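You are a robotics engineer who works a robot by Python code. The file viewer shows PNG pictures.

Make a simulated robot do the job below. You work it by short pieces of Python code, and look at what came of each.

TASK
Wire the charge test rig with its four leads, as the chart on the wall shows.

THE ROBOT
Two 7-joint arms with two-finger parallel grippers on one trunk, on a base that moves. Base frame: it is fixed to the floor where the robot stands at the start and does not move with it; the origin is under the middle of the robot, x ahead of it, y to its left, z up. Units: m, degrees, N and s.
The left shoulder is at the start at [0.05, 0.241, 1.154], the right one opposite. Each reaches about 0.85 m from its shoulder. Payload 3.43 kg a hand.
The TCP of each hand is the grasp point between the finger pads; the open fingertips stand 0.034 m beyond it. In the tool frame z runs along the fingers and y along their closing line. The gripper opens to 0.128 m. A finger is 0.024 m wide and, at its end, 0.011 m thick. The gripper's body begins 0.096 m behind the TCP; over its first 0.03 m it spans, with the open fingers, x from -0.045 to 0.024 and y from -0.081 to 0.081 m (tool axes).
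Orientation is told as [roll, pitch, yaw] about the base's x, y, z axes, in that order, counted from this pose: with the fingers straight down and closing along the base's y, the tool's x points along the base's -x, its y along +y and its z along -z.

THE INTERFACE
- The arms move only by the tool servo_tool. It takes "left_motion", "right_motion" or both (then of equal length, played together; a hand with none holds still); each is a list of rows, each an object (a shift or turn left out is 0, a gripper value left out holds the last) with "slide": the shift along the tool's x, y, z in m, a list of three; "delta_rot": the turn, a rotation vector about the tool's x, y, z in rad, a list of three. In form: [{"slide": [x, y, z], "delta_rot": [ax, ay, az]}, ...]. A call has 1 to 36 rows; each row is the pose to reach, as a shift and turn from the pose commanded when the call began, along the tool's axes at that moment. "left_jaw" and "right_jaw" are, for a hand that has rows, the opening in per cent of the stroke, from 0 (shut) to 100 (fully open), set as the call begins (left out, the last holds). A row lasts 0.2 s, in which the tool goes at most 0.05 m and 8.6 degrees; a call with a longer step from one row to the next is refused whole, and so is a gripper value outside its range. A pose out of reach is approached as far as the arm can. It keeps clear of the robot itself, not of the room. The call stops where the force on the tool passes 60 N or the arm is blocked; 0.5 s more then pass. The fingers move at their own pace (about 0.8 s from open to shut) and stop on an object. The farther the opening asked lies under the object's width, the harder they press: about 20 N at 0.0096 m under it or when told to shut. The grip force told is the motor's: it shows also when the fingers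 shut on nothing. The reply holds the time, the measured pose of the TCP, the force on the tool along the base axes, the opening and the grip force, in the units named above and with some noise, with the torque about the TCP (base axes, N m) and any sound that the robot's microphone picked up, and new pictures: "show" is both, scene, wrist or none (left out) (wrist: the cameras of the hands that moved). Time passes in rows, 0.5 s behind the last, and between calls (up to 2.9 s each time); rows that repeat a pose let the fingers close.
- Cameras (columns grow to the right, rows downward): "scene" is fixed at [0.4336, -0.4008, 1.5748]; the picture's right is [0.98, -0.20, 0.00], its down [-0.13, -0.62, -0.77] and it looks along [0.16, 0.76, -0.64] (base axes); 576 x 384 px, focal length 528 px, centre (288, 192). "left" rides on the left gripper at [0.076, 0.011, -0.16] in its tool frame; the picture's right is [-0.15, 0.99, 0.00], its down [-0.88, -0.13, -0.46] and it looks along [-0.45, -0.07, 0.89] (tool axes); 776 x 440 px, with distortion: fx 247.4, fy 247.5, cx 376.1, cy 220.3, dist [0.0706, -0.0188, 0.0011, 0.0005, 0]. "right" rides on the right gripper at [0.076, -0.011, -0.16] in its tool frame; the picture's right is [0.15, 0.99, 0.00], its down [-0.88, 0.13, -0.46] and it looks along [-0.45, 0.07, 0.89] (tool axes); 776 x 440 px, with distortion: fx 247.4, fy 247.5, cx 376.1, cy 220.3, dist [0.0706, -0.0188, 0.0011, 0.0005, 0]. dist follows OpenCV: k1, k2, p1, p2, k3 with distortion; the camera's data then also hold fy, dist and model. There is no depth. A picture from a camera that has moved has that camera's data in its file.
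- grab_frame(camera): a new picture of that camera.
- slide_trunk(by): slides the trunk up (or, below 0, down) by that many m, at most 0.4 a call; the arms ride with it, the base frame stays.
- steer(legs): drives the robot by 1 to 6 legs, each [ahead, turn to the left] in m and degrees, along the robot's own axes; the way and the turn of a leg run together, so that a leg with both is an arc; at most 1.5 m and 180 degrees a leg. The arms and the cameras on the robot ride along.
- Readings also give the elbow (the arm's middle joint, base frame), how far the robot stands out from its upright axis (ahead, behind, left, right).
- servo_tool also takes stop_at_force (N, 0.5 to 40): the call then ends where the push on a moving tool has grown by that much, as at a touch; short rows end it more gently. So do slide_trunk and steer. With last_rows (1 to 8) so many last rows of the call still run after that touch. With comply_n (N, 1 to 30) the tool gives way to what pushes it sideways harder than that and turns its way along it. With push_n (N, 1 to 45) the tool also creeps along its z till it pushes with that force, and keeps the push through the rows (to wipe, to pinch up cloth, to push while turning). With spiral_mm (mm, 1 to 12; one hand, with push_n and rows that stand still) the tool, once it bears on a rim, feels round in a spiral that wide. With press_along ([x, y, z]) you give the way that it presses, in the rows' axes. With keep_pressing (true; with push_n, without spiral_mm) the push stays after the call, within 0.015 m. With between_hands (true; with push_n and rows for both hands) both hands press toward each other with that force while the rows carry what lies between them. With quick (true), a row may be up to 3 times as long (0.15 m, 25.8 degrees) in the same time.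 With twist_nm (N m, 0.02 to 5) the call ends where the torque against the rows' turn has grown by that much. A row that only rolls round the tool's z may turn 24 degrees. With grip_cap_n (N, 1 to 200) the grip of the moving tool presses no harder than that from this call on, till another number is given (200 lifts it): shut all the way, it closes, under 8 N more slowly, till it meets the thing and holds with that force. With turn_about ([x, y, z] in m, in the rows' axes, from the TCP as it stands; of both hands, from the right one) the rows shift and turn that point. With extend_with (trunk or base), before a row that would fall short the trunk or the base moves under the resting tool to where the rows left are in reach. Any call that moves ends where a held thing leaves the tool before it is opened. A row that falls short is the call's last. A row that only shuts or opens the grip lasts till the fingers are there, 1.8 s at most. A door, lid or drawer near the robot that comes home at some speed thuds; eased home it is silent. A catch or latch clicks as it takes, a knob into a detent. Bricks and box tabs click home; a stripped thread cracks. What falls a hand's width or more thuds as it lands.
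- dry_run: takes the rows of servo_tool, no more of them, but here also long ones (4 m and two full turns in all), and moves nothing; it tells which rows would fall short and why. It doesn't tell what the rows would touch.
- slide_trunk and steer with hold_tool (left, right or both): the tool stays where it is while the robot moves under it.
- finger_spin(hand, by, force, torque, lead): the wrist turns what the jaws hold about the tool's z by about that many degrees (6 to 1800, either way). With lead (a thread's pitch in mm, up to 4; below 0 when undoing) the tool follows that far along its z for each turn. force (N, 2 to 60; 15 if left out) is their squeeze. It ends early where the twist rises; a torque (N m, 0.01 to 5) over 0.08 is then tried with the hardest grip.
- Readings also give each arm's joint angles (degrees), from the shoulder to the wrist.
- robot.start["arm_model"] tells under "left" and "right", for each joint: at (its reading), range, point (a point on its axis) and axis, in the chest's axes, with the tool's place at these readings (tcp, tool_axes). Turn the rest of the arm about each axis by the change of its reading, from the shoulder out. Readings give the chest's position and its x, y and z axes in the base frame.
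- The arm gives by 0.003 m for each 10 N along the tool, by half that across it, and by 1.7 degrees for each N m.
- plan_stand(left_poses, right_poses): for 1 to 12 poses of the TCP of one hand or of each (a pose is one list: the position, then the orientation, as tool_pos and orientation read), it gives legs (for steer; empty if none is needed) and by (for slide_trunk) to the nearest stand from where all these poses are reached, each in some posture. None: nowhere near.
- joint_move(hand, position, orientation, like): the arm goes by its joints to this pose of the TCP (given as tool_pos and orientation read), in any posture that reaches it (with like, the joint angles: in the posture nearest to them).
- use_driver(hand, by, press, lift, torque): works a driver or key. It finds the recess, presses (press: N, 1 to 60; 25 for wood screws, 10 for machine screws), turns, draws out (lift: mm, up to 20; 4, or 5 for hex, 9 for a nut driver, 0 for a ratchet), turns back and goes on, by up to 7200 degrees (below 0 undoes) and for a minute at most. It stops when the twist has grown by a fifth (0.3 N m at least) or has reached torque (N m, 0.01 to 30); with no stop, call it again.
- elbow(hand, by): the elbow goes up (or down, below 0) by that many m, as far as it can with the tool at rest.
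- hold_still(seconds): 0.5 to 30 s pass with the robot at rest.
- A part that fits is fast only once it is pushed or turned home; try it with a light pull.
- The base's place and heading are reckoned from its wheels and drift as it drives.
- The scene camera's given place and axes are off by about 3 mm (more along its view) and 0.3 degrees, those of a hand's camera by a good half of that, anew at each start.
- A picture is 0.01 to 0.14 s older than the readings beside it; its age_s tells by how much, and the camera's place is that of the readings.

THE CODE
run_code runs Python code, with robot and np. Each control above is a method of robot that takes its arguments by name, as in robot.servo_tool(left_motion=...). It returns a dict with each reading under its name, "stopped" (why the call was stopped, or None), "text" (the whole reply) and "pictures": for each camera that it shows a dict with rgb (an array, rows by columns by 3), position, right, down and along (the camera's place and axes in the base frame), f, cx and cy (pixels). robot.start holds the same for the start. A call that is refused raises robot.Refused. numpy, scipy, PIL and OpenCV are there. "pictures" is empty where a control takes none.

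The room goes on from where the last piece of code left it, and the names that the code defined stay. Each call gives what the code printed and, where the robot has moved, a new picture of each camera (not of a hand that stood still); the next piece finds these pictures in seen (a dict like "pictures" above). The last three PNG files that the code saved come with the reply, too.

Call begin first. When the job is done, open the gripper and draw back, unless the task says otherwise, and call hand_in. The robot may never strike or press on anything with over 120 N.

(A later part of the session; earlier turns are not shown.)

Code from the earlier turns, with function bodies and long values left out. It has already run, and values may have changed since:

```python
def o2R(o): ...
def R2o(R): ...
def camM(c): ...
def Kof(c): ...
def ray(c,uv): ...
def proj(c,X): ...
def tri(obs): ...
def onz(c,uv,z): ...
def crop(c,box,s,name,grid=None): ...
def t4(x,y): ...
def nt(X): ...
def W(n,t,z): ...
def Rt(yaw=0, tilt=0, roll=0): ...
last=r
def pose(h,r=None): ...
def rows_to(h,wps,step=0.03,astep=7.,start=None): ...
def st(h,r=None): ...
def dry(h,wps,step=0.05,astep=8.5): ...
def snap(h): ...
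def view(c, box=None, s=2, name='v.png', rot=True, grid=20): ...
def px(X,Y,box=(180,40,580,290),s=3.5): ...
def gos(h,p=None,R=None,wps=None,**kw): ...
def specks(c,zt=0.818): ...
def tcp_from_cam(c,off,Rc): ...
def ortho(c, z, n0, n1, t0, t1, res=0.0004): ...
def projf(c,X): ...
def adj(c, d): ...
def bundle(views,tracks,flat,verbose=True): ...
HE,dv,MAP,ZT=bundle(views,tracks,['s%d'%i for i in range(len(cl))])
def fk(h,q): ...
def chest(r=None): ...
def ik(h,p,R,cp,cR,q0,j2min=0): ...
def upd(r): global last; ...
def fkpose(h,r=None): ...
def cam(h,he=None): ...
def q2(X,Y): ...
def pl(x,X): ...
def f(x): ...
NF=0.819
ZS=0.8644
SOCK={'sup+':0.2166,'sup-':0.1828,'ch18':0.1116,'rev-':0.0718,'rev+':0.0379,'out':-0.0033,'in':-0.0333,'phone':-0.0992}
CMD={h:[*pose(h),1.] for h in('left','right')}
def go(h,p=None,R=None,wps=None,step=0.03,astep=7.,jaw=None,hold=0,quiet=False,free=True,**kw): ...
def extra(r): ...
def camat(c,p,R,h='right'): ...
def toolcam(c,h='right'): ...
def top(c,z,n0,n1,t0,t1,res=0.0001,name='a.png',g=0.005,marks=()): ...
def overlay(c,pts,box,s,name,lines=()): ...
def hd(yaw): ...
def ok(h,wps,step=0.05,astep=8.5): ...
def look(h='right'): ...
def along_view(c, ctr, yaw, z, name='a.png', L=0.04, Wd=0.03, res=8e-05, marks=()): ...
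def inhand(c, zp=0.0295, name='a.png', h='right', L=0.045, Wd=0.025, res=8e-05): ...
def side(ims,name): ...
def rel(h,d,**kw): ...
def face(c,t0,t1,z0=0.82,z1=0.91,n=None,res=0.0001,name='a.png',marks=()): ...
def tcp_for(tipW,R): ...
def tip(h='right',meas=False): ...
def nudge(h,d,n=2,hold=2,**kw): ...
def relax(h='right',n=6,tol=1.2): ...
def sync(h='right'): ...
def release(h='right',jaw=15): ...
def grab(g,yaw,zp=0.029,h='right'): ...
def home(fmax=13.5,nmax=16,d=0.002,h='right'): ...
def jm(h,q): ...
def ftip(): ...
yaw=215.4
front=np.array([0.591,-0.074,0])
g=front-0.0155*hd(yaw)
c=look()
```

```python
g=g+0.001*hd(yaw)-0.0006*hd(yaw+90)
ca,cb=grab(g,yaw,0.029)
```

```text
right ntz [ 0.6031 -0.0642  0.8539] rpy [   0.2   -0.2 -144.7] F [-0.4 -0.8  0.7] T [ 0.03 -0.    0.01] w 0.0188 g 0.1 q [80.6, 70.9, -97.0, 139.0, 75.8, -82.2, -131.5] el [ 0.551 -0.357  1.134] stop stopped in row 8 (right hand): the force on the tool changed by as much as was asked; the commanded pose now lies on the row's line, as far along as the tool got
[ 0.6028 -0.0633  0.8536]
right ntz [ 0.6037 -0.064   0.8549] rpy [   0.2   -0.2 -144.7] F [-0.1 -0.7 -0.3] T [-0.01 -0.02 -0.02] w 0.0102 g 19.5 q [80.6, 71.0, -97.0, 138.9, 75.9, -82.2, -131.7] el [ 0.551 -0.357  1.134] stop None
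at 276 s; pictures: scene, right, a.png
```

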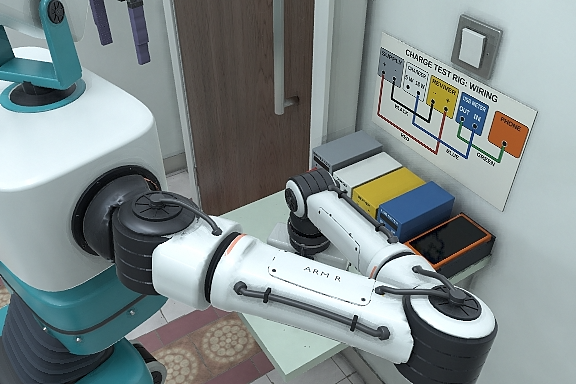

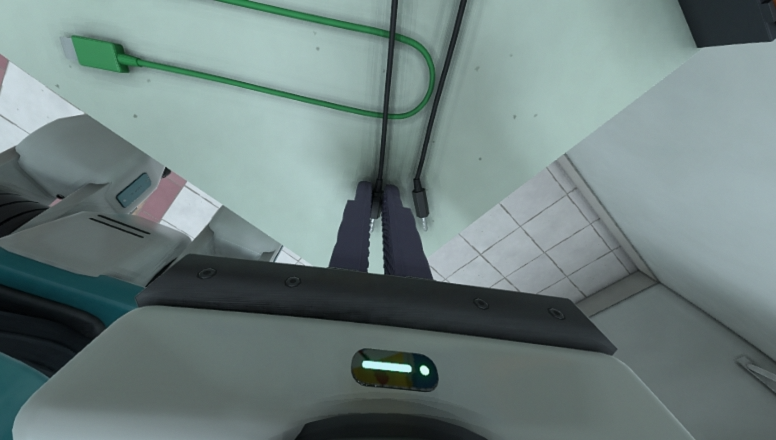

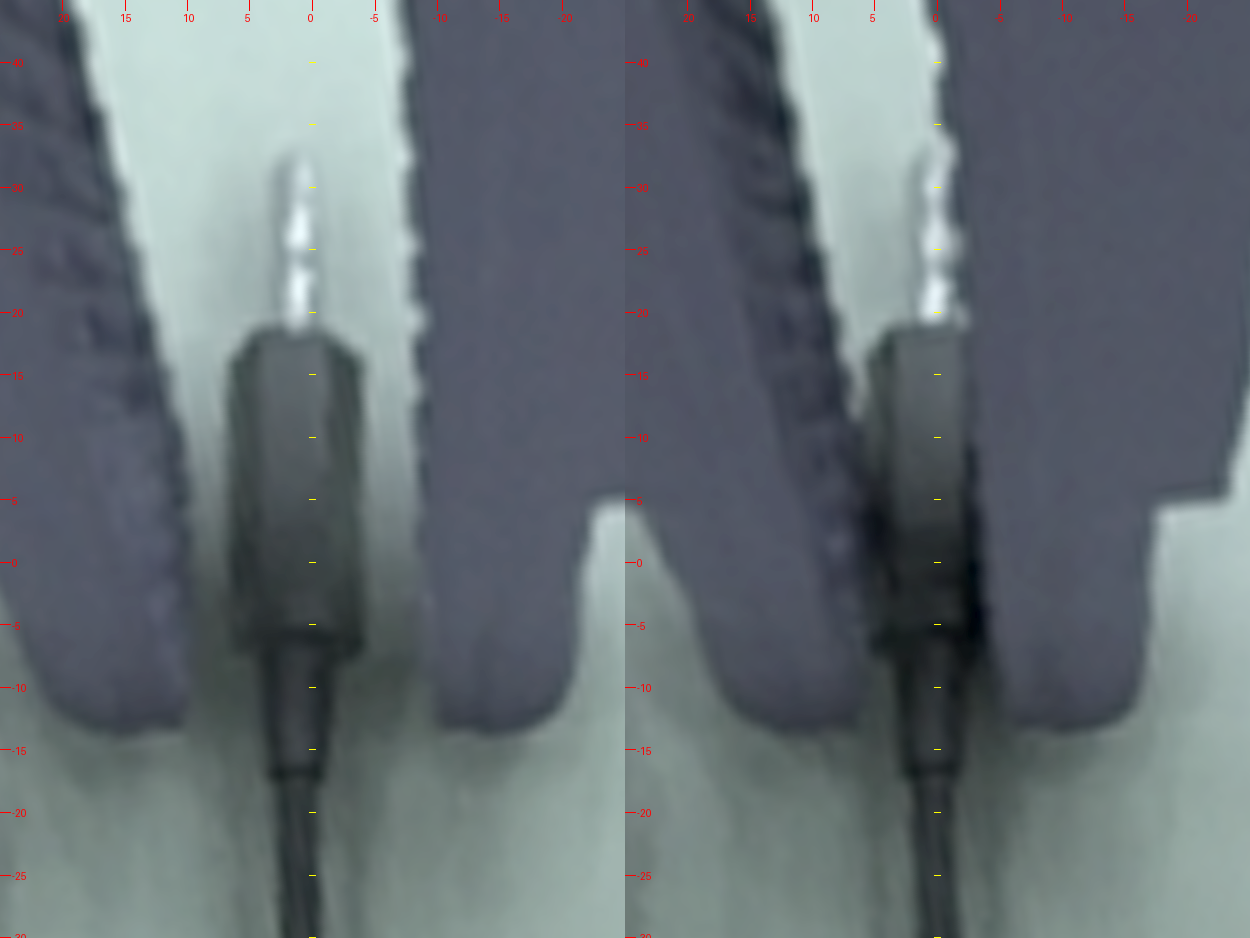

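```python
TIP=np.array([-0.033,0.0005,0.0293]); k='sup-'; R=Rt(0,0)
gos('right',wps=[(W(0.612,-0.052,0.895),Rt(212,0)),(W(0.61,0.04,0.915),Rt(170,0)),(W(0.64,0.11,0.922),Rt(120,0))],step=0.009,astep=5,stop_at_force=4)
assert not last['stopped']
gos('right',wps=[(W(0.70,0.165,0.925),Rt(55,0)),(W(0.765,0.183,0.92),R)],step=0.008,astep=5,hold=1,stop_at_force=4)
c=look(); view(c,(150,0,600,280),3,'b.png')
assert not last['stopped']
gos('right',tcp_for(W(NF-.009,SOCK[k],ZS),R),R,step=0.005,hold=3)
c=look(); print(tip(),ftip())
side([inhand(c,name=None),face(c,SOCK[k]-.045,SOCK[k]+.045,name=None)],'a.png')
```

```text
right ntz [0.641  0.1084 0.922 ] rpy [ -0.3  -0.3 119.8] F [-0.1  0.8  1.3] T [-0.01 -0.01 -0.03] w 0.0102 g 19.8 q [88.5, 33.9, -88.4, 117.7, 89.1, -90.8, -21.5] el [ 0.664 -0.193  1.15 ] stop None
right ntz [0.763  0.1824 0.9206] rpy [ 0.4 -0.1  0.3] F [-0.9  0.5 -0.4] T [0.02 0.03 0.05] w 0.0103 g 19.7 q [89.0, 18.0, -88.9, 80.3, 88.9, -90.2, 76.5] el [ 0.675 -0.108  1.15 ] stop None
right ntz [0.7767 0.1809 0.8955] rpy [0.3 0.1 0. ] F [ 0.4 -0.1 -0.5] T [-0.01  0.02  0.  ] w 0.0103 g 20.4 q [86.6, 17.2, -89.8, 76.6, 87.1, -88.3, 73.9] el [ 0.675 -0.101  1.138] stop None
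[0.8099 0.1825 0.8649] [0.81   0.182  0.8655]
at 293 s; pictures: scene, right, b.png, a.png
```

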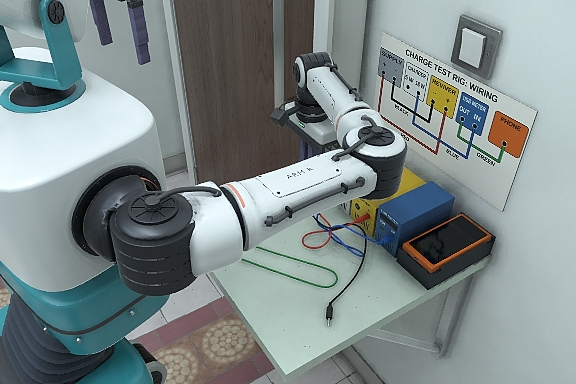

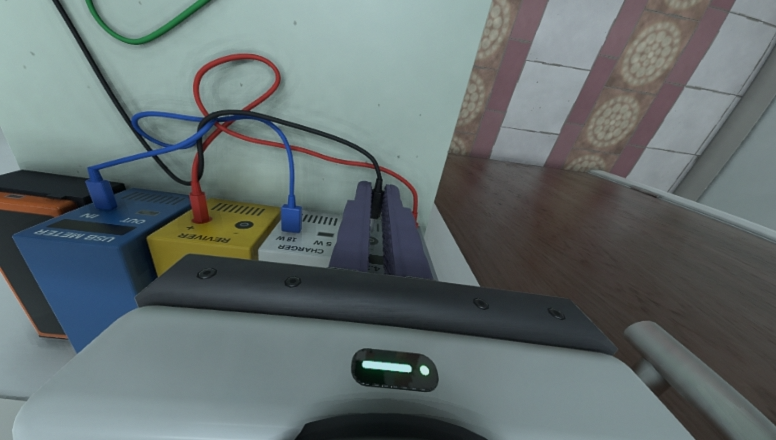

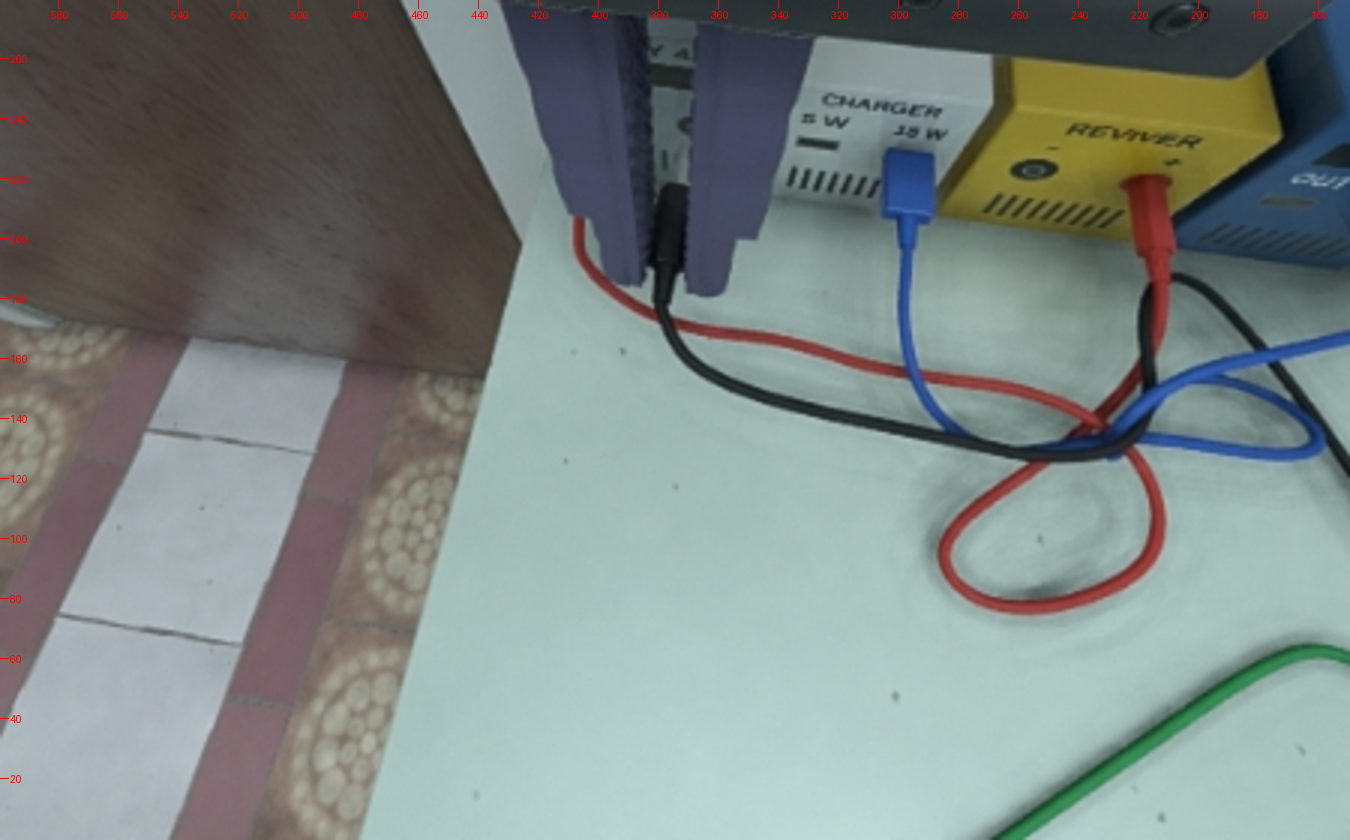

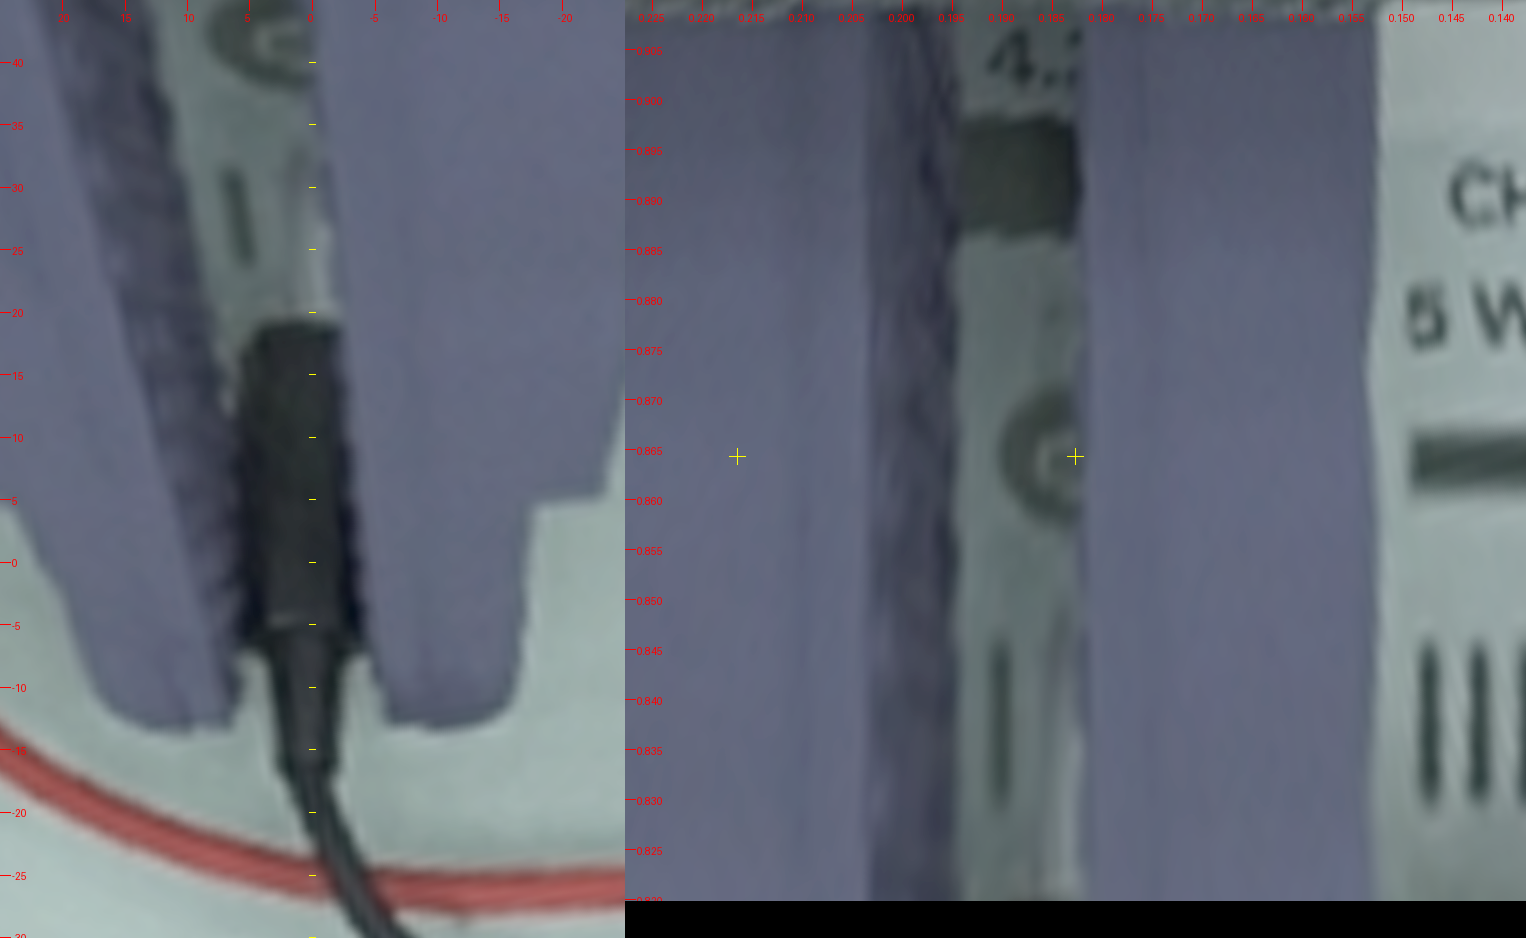

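```python
go('right',tcp_for(W(NF-.004,SOCK[k]+.0004,ZS),R),R,step=0.003,hold=2); print(tip(),ftip())
r=rel('right',(0.012,0,0),step=0.0006,stop_at_force=4); print(tip(meas=True),ftip())
if (tip(meas=True)[0]+ftip()[0])/2>NF+.003: home(fmax=14,d=0.0018)
c=look(); side([inhand(c,name=None)],'a.png'); print(tip(meas=True),ftip())
```

```text
right ntz [0.7807 0.182  0.8946] rpy [0.3 0.1 0. ] F [0.5 0.1 0.4] T [ 0.02 -0.01 -0.02] w 0.0103 g 19.9 q [86.5, 16.6, -89.8, 75.0, 87.1, -88.3, 72.8] el [ 0.673 -0.099  1.138] stop None
[0.8147 0.1831 0.8646] [0.8144 0.1831 0.8643]
right ntz [0.7885 0.1816 0.8941] rpy [0.3 0.1 0. ] F [ 0.1 -0.9 -0.2] T [ 0.    0.   -0.01] w 0.0102 g 20.3 q [86.4, 16.1, -89.6, 73.0, 87.0, -88.3, 71.4] el [ 0.673 -0.094  1.141] stop stopped in row 14 (right hand): the force on the tool changed by as much as was asked; the commanded pose now lies on the row's line, as far along as the tool got
   >> stopped in row 14 (right hand): the force on the tool changed by as much as was asked; the commanded pose now lies on the row's line, as far along as the tool got
[0.8214 0.1823 0.8647] [0.8217 0.183  0.8641]
[0.8214 0.1823 0.8647] [0.8217 0.183  0.8641]
at 297 s; pictures: scene, right, a.png
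```

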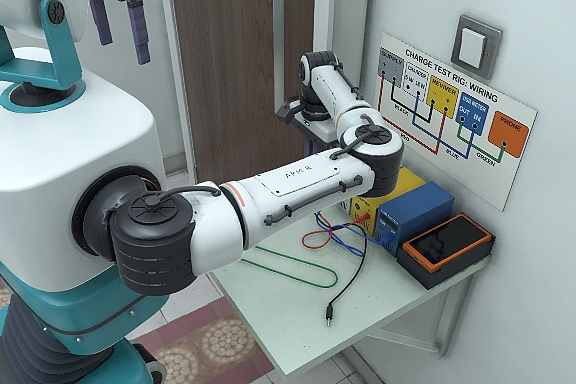

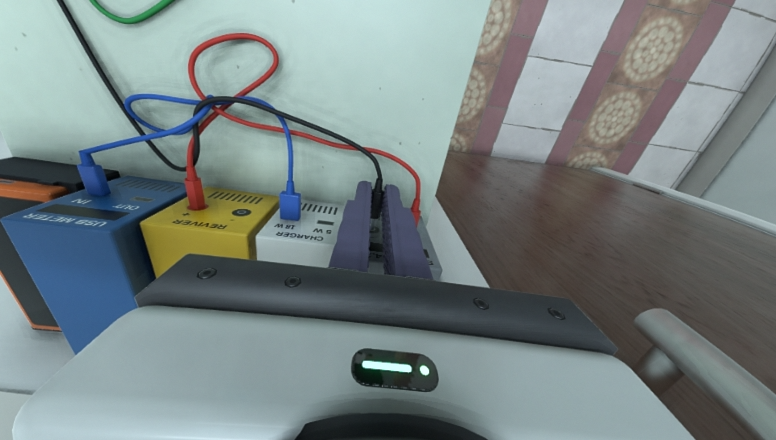

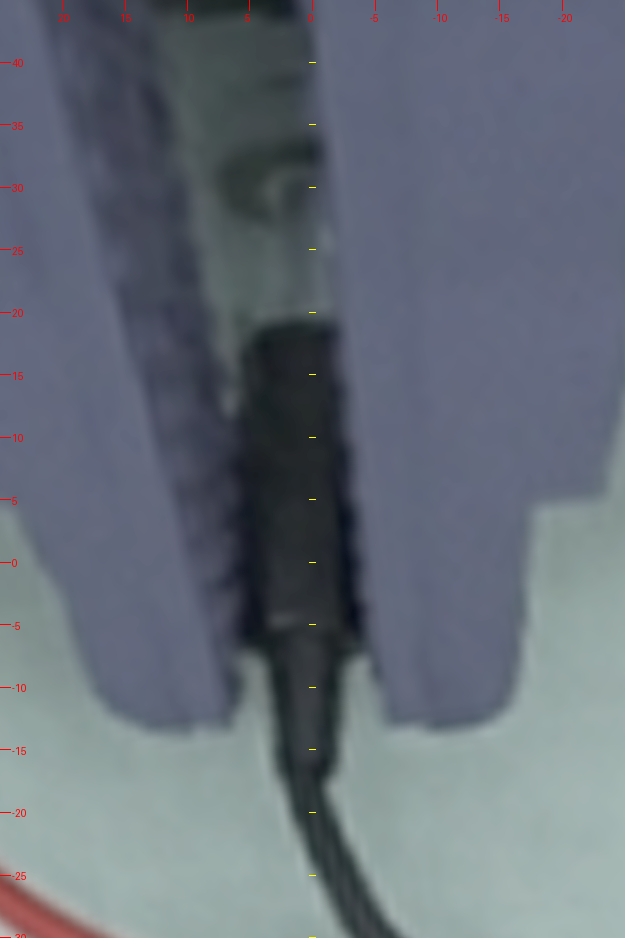

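```python
home(fmax=14,d=0.0018)
c=look(); inhand(c,name='a.png'); print(tip(meas=True),ftip())
```

```text
fk [0.7903 0.1822 0.895 ] meas [0.7895 0.1823 0.8938] F [-3.4 -4.1  1.8] T [-0.14 -0.01 -0.06] w 0.0102
fk [0.7916 0.1823 0.895 ] meas [0.7915 0.181  0.8939] F [-2.4 -2.   1.6] T [-0.08  0.01 -0.07] w 0.0102
fk [0.7942 0.1817 0.8951] meas [0.7916 0.1812 0.8943] F [-3.2 -2.2  0.3] T [-0.06  0.08  0.  ] w 0.0102
fk [0.7963 0.182  0.8952] meas [0.7959 0.1827 0.8949] F [-3.3 -2.2  2.2] T [-0.06  0.01 -0.08] w 0.0102
fk [0.7969 0.1813 0.8955] meas [0.7962 0.1826 0.895 ] F [-3.5 -1.3  0.9] T [-0.03  0.06 -0.04] w 0.0102
fk [0.7977 0.1821 0.8954] meas [0.798  0.1818 0.895 ] F [-6.9 -0.9  0.7] T [-0.05  0.15 -0.04] w 0.0102
fk [0.7987 0.1817 0.8957] meas [0.7986 0.1818 0.8951] F [-7.2 -1.3  0.5] T [-0.02  0.21  0.01] w 0.0102
fk [0.7991 0.1818 0.8958] meas [0.7984 0.1829 0.8955] F [-10.1  -2.4   1.9] T [-0.05  0.28 -0.05] w 0.0102
fk [0.8015 0.1818 0.8955] meas [0.8008 0.1828 0.8942] F [-8.6 -2.3  0.5] T [-0.06  0.23 -0.04] w 0.0102
   >> heard: snap
fk [0.8038 0.1816 0.8959] meas [0.8014 0.1813 0.8939] F [-8.8 -1.9  0.9] T [-0.03  0.24 -0.01] w 0.0102
fk [0.8016 0.1827 0.8942] meas [0.8015 0.1812 0.894 ] F [-12.6  -1.6   0.6] T [-0.05  0.26 -0.06] w 0.0102
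fk [0.8026 0.1824 0.8948] meas [0.8017 0.1813 0.8941] F [-17.1  -1.9   2.2] T [-0.08  0.38 -0.07] w 0.0102
[0.834  0.1819 0.8641] [0.8349 0.183  0.8647]
at 308 s; pictures: scene, right, a.png
```

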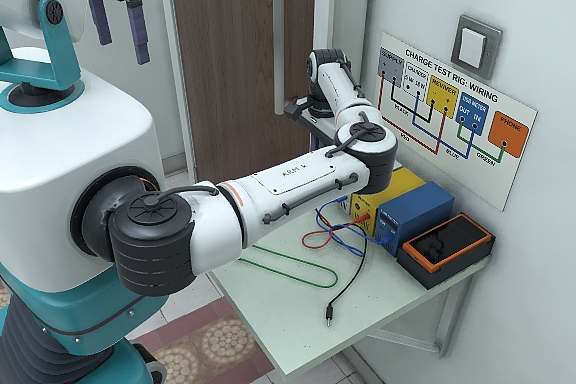

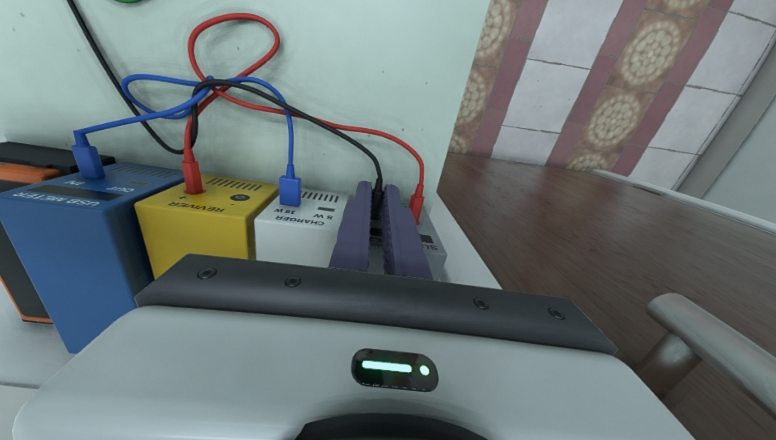

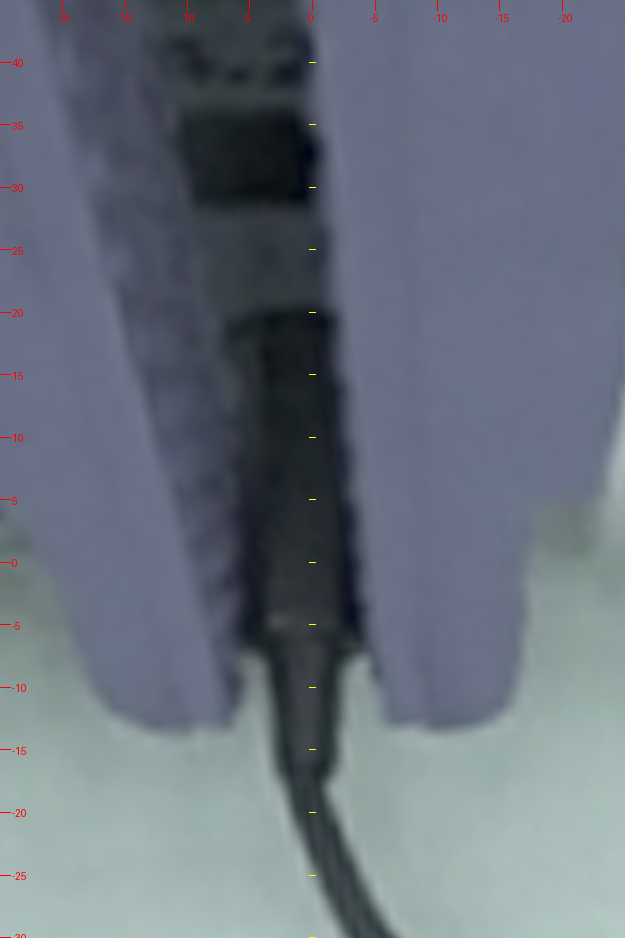

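```python
relax(); release(jaw=15)
gos('right',W(0.70,0.0,0.96),Rt(10,0),jaw=80,hold=3)
c=look(); view(c,(150,0,600,280),3,'a.png'); top(c,ZT+.005,0.57,0.70,-0.15,-0.02,name='b.png')
```

```text
fk [0.802  0.1824 0.8944] meas [0.8014 0.1812 0.8939] F [-6.1 -0.2 -1.9] T [-0.02  0.21 -0.01] w 0.0102
fk [0.8016 0.1823 0.8936] meas [0.8012 0.1811 0.8937] F [-3.  -0.1 -0.7] T [-0.01  0.1   0.  ] w 0.0102
fk [0.8015 0.1826 0.8939] meas [0.8012 0.181  0.8936] F [ 0.5  3.4 -2.6] T [0.09 0.05 0.05] w 0.0102
fk [0.802  0.1822 0.8941] meas [0.8012 0.181  0.8936] F [-0.2  3.1 -0.6] T [0.09 0.03 0.06] w 0.0102
fk [0.8022 0.1825 0.8944] meas [0.801  0.1812 0.8935] F [ 0.7 -0.5  0.4] T [ 0.01 -0.07  0.01] w 0.0102
fk [0.8021 0.1829 0.8945] meas [0.8011 0.1814 0.8936] F [ 0.1 -2.7  0.3] T [-0.1   0.01 -0.04] w 0.0102
relaxed [ 2.  -0.6 -0.7]
right ntz [0.8029 0.1836 0.8933] rpy [-0.   0.2 -0.1] F [-0.8 -0.1 -0.3] T [0.01 0.01 0.  ] w 0.0196 g 0.2 q [86.1, 14.6, -89.0, 68.5, 86.6, -88.6, 68.4] el [ 0.677 -0.092  1.136] stop None
right ntz [0.7713 0.1822 0.9424] rpy [ 0.   0.1 -0.1] F [ 0.9  0.3 -0.3] T [0.01 0.01 0.  ] w 0.0196 g 0.2 q [89.9, 17.2, -85.9, 77.7, 89.2, -94.0, 75.1] el [ 0.674 -0.104  1.159] stop None
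right ntz [0.7013 0.0022 0.9594] rpy [ 0.1 -0.3 10. ] F [ 0.1 -0.  -0.1] T [-0.01 -0.01  0.  ] w 0.1023 g 0.0 q [90.3, 53.0, -83.2, 116.7, 93.0, -96.1, 68.3] el [ 0.618 -0.284  1.165] stop None
at 324 s; pictures: scene, right, a.png, b.png
```

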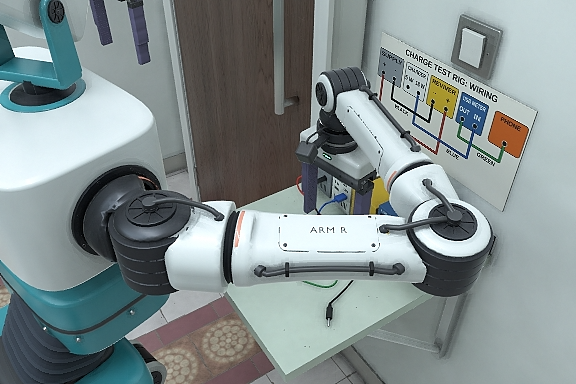

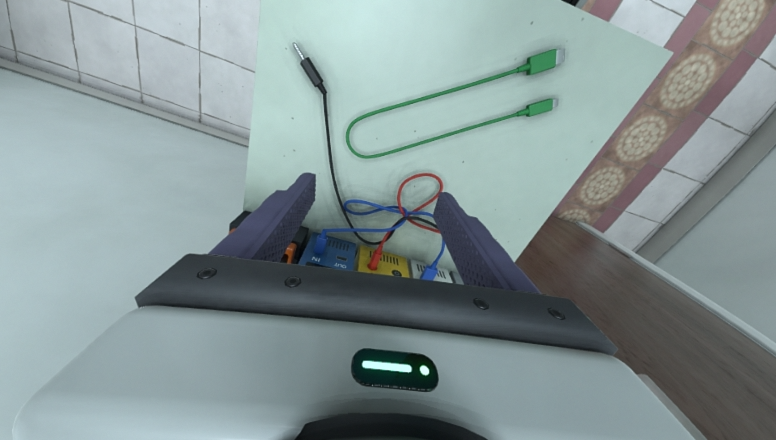

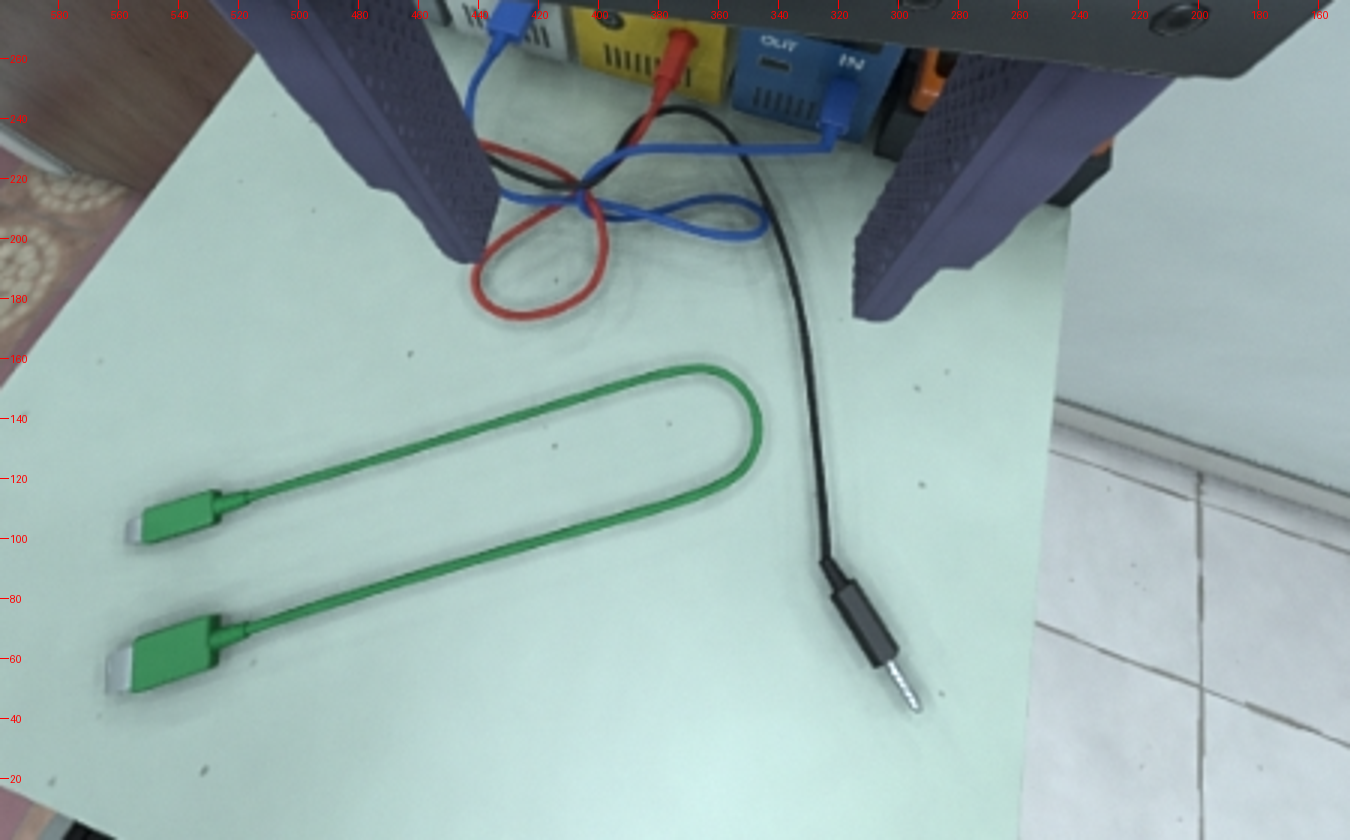

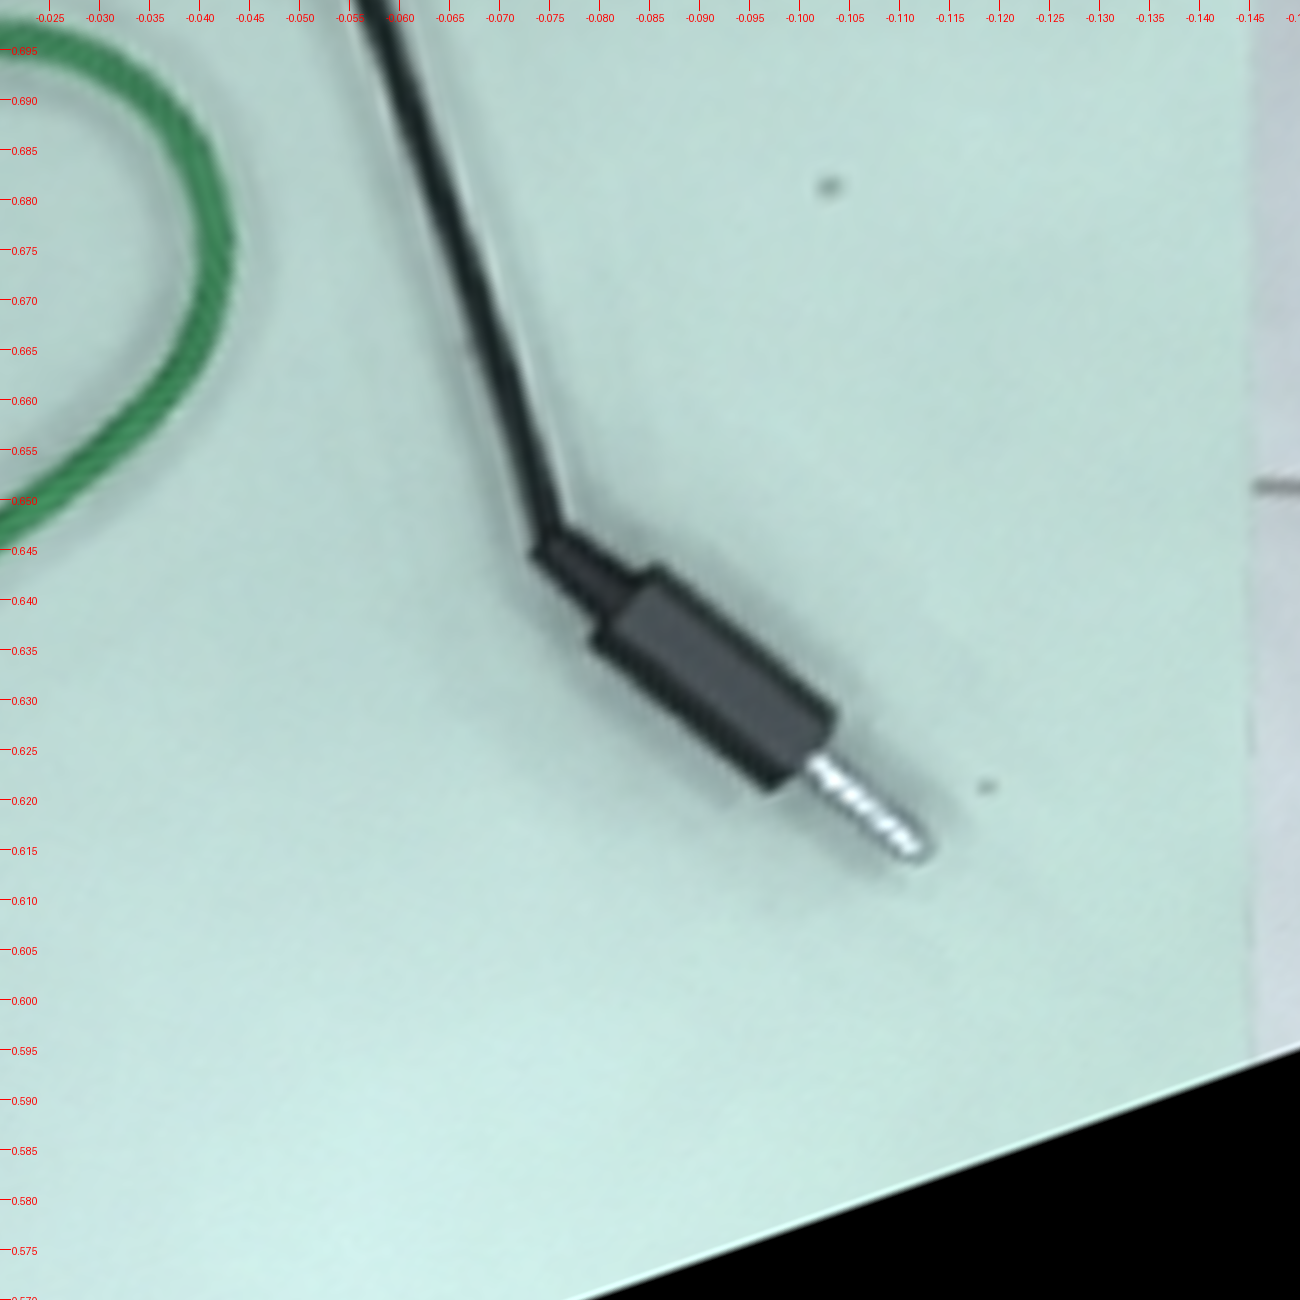

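```python
yaw=230.2; front=np.array([0.6252,-0.099,0]); g=front-0.0155*hd(yaw)
gos('right',W(0.66,-0.03,0.95),Rt(120,0),jaw=15,astep=8)
gos('right',W(g[0],g[1],0.92),Rt(yaw,0),hold=1,astep=8)
gos('right',W(g[0],g[1],ZT+.034+.018),None,hold=3,step=0.012)
c=look(); along_view(c,g,yaw,ZT+.005); print(nt(CMD['right'][0]),g)
```

```text
right ntz [ 0.66   -0.0312  0.9508] rpy [ -0.1  -0.1 120.1] F [ 0.1 -0.7  0.2] T [0.   0.   0.02] w 0.019 g 0.2 q [87.8, 62.0, -81.8, 127.4, 93.0, -95.5, -40.3] el [ 0.589 -0.325  1.157] stop None
right ntz [ 0.6353 -0.0883  0.9209] rpy [  -0.1   -0.1 -129.6] F [ 0.   0.  -0.3] T [0.   0.01 0.02] w 0.019 g 0.1 q [84.3, 75.9, -84.1, 134.6, 89.4, -91.2, -157.4] el [ 0.53  -0.371  1.15 ] stop None
right ntz [ 0.6345 -0.0883  0.871 ] rpy [  -0.1    0.  -129.8] F [-0.6  0.4  0.1] T [-0.01  0.01  0.  ] w 0.019 g 0.1 q [77.4, 75.2, -88.1, 133.8, 80.6, -84.8, -156.8] el [ 0.532 -0.37   1.138] stop None
[ 0.635  -0.0874  0.8713] [ 0.6351 -0.0871  0.    ]
at 332 s; pictures: scene, right, a.png
```

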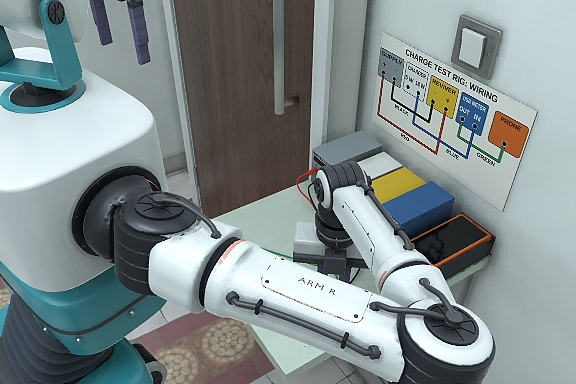

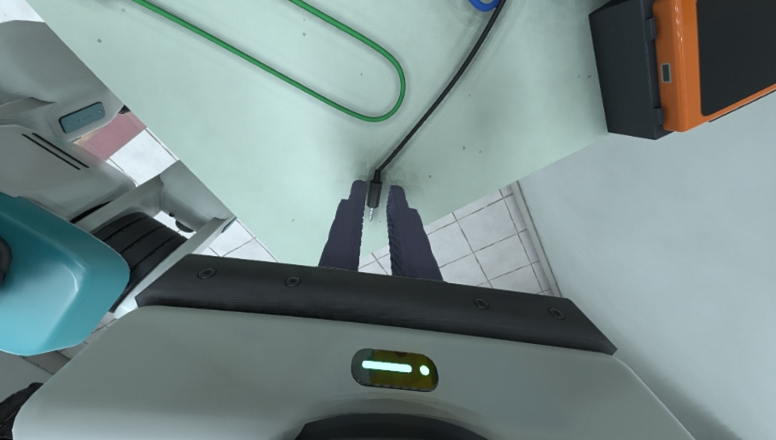

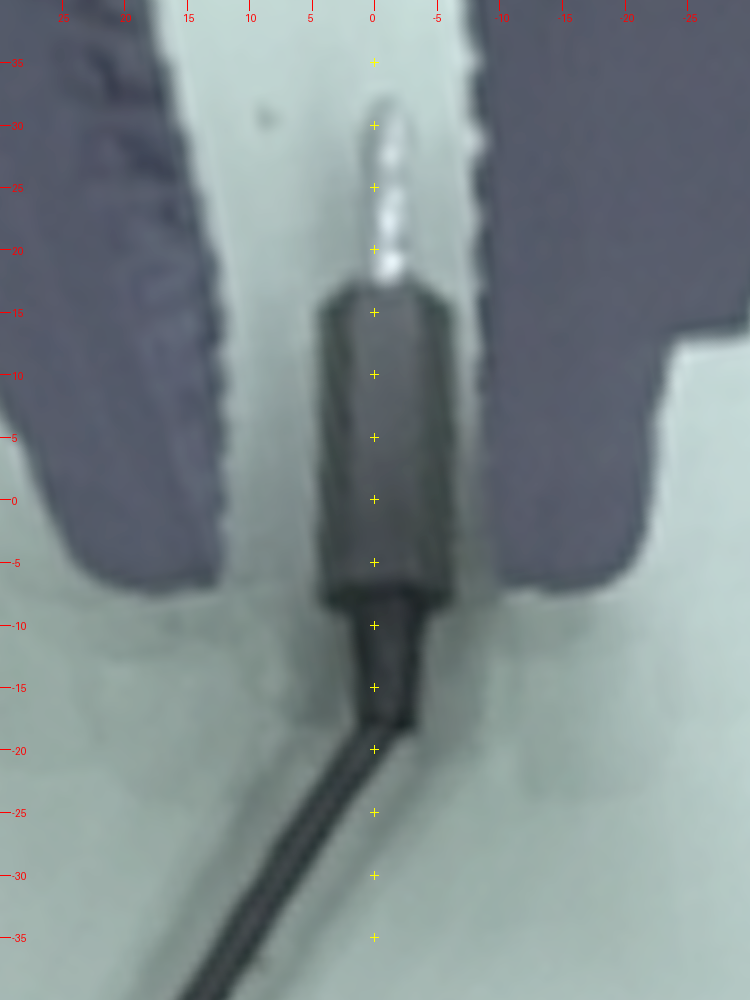

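```python
g=g-0.0012*hd(yaw+90)
ca,cb=grab(g,yaw,0.029)
```

```text
right ntz [ 0.6336 -0.0868  0.8538] rpy [  -0.1    0.  -129.7] F [-0.1  0.2  0. ] T [-0.04  0.01  0.01] w 0.019 g 0.1 q [75.1, 74.6, -89.4, 133.3, 77.7, -82.7, -156.3] el [ 0.535 -0.368  1.13 ] stop stopped in row 11 (right hand): the force on the tool changed by as much as was asked; the commanded pose now lies on the row's line, as far along as the tool got
[ 0.6339 -0.0874  0.8539]
right ntz [ 0.6337 -0.0868  0.8538] rpy [  -0.1    0.  -129.7] F [0.4 0.9 1.1] T [0.02 0.01 0.02] w 0.01 g 20.3 q [75.1, 74.6, -89.4, 133.3, 77.7, -82.8, -156.3] el [ 0.535 -0.368  1.13 ] stop None
at 338 s; pictures: scene, right, a.png
```

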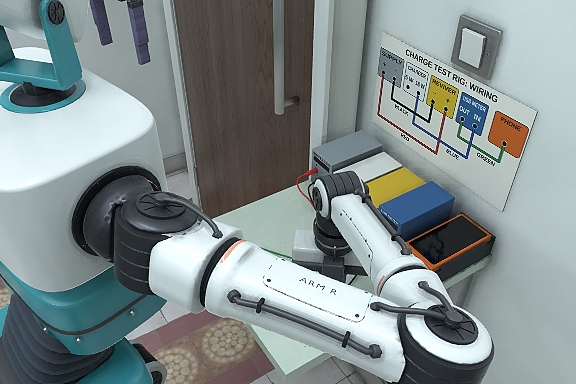

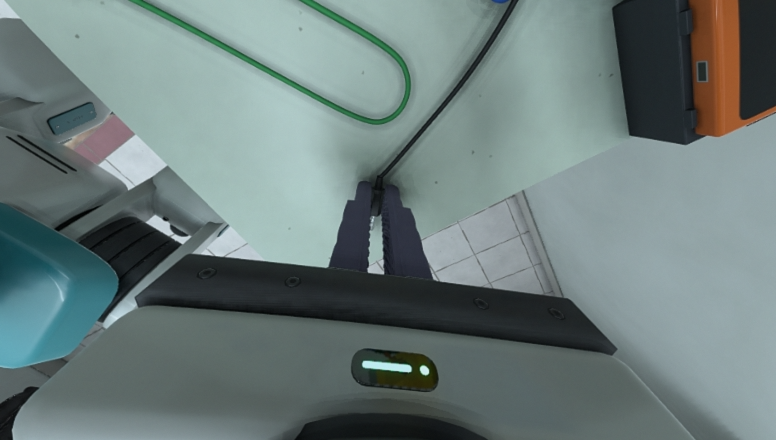

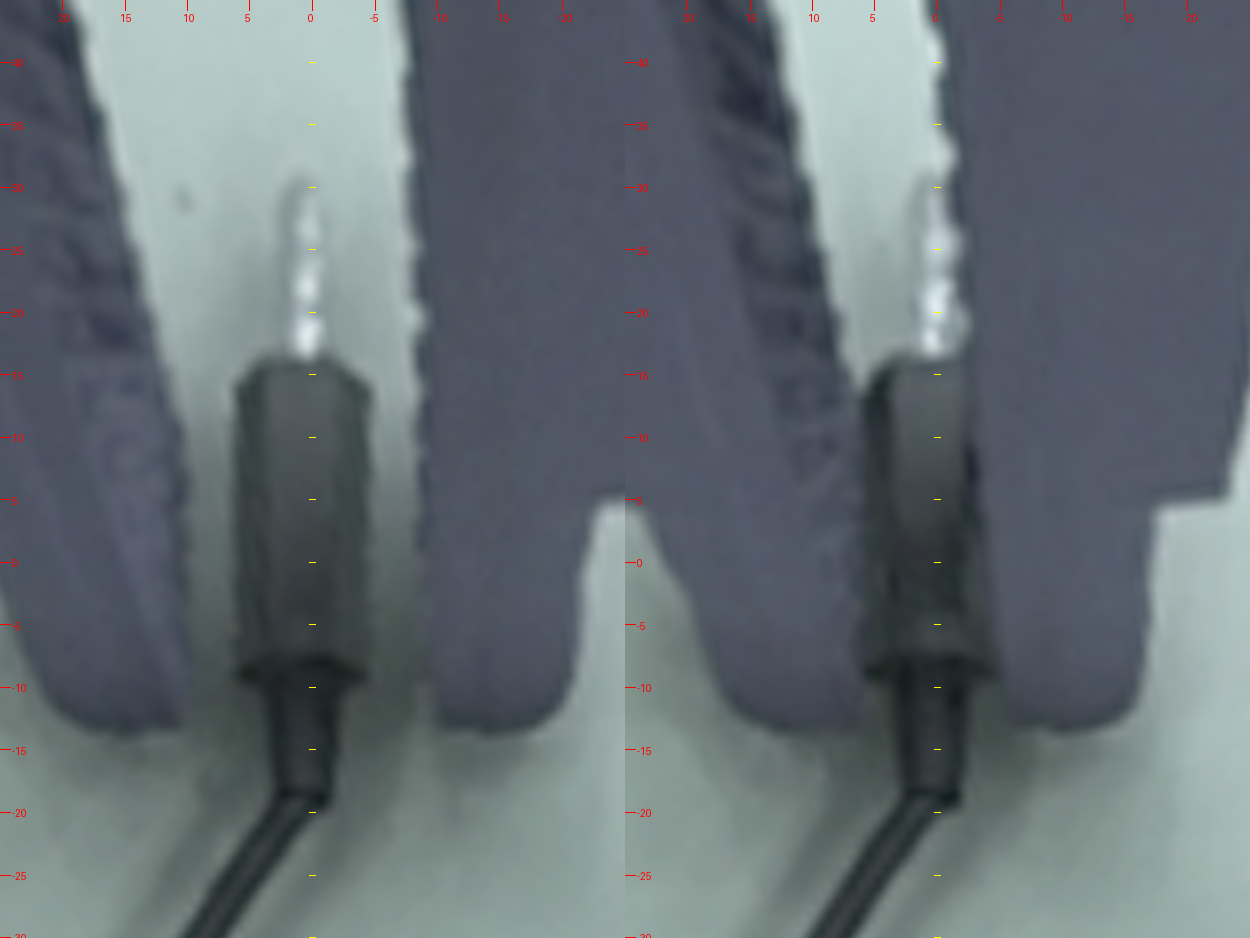

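```python
TIP=np.array([-0.0307,0.0006,0.029]); k='rev-'; R=Rt(0,0)
gos('right',wps=[(W(0.64,-0.075,0.895),Rt(225,0)),(W(0.645,-0.005,0.915),Rt(165,0)),(W(0.675,0.045,0.925),Rt(110,0))],step=0.009,astep=5,stop_at_force=4)
assert not last['stopped']
gos('right',wps=[(W(0.73,0.072,0.928),Rt(40,0)),(W(0.779,0.071,0.925),R)],step=0.008,astep=5,hold=1,stop_at_force=4)
c=look(); view(c,(200,0,560,280),3.5,'b.png')
```

```text
right ntz [0.6756 0.0455 0.9258] rpy [ -0.1   0.1 109.6] F [-0.1 -1.   0.4] T [ 0.01 -0.   -0.01] w 0.0101 g 20.0 q [82.2, 45.7, -81.0, 118.4, 86.8, -95.7, -23.0] el [ 0.64  -0.251  1.133] stop None
right ntz [0.7799 0.0691 0.9236] rpy [ 0.  -0.1 -0.2] F [1.  0.6 0. ] T [-0.    0.04  0.  ] w 0.0101 g 19.9 q [83.3, 36.1, -80.6, 92.4, 84.7, -95.7, 70.4] el [ 0.661 -0.203  1.134] stop None
at 351 s; pictures: scene, right, b.png
```

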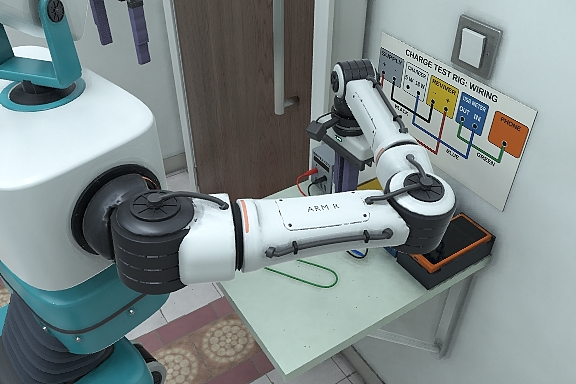

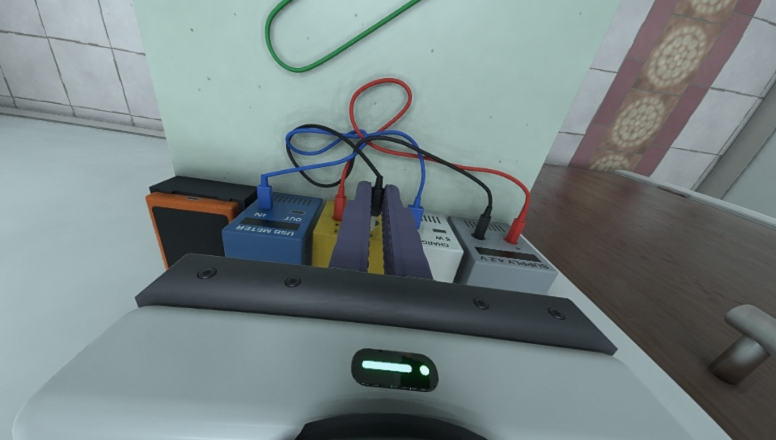

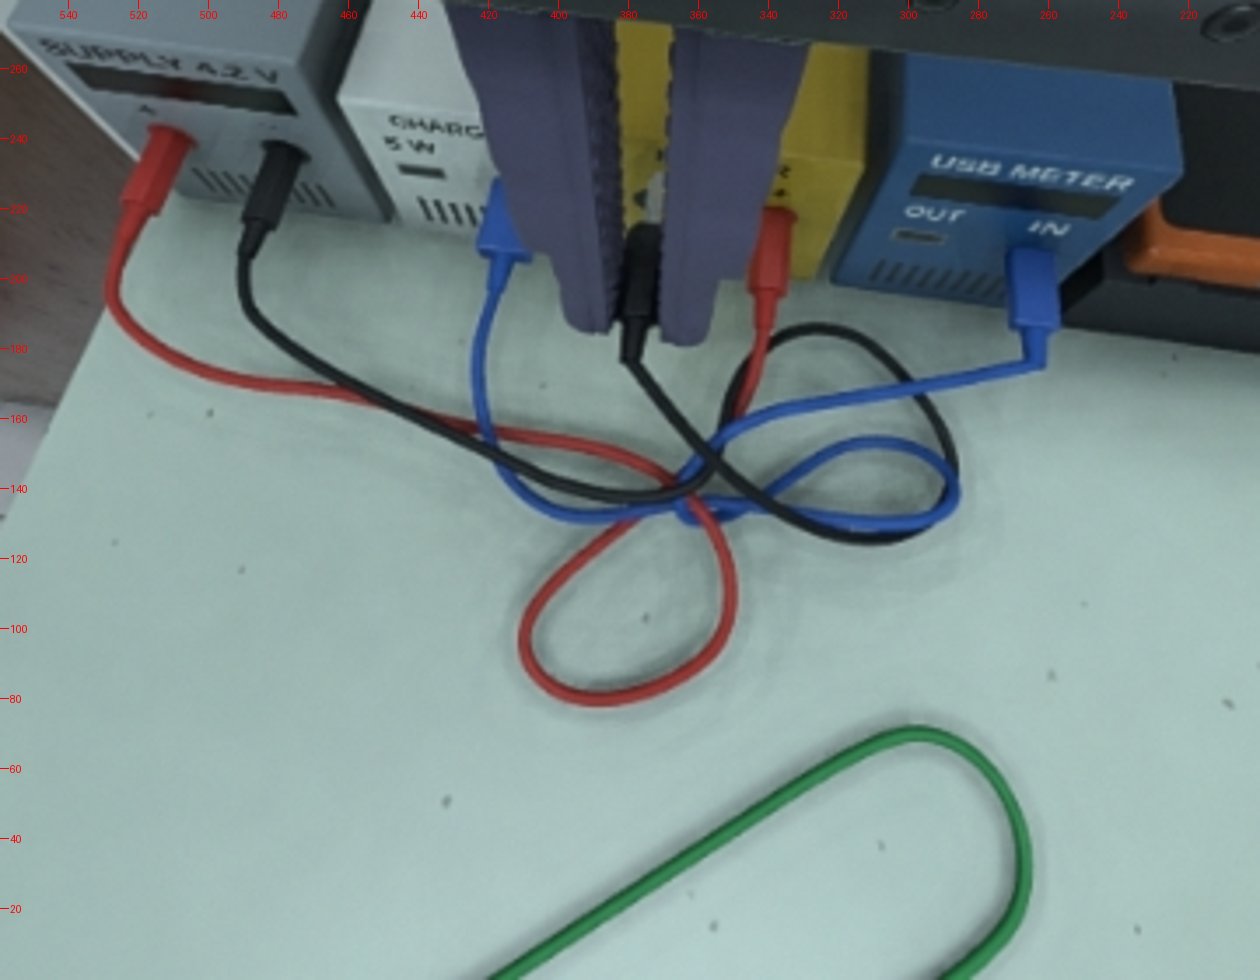

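```python
gos('right',tcp_for(W(NF-.008,SOCK[k],ZS),R),R,step=0.004,hold=3,stop_at_force=4)
c=look(); print(tip(),ftip(),tip(meas=True))
side([inhand(c,name=None),face(c,SOCK[k]-.045,SOCK[k]+.045,name=None)],'a.png')
```

```text
right ntz [0.7803 0.0709 0.8934] rpy [-0.  -0.1 -0.1] F [ 0.1  0.5 -0.3] T [-0.03 -0.01 -0.04] w 0.01 g 20.3 q [80.2, 36.0, -81.8, 92.1, 82.0, -92.7, 69.9] el [ 0.656 -0.204  1.118] stop None
[0.811  0.0717 0.8644] [0.8118 0.0706 0.8647] [0.8111 0.0715 0.8645]
at 353 s; pictures: scene, right, a.png
```

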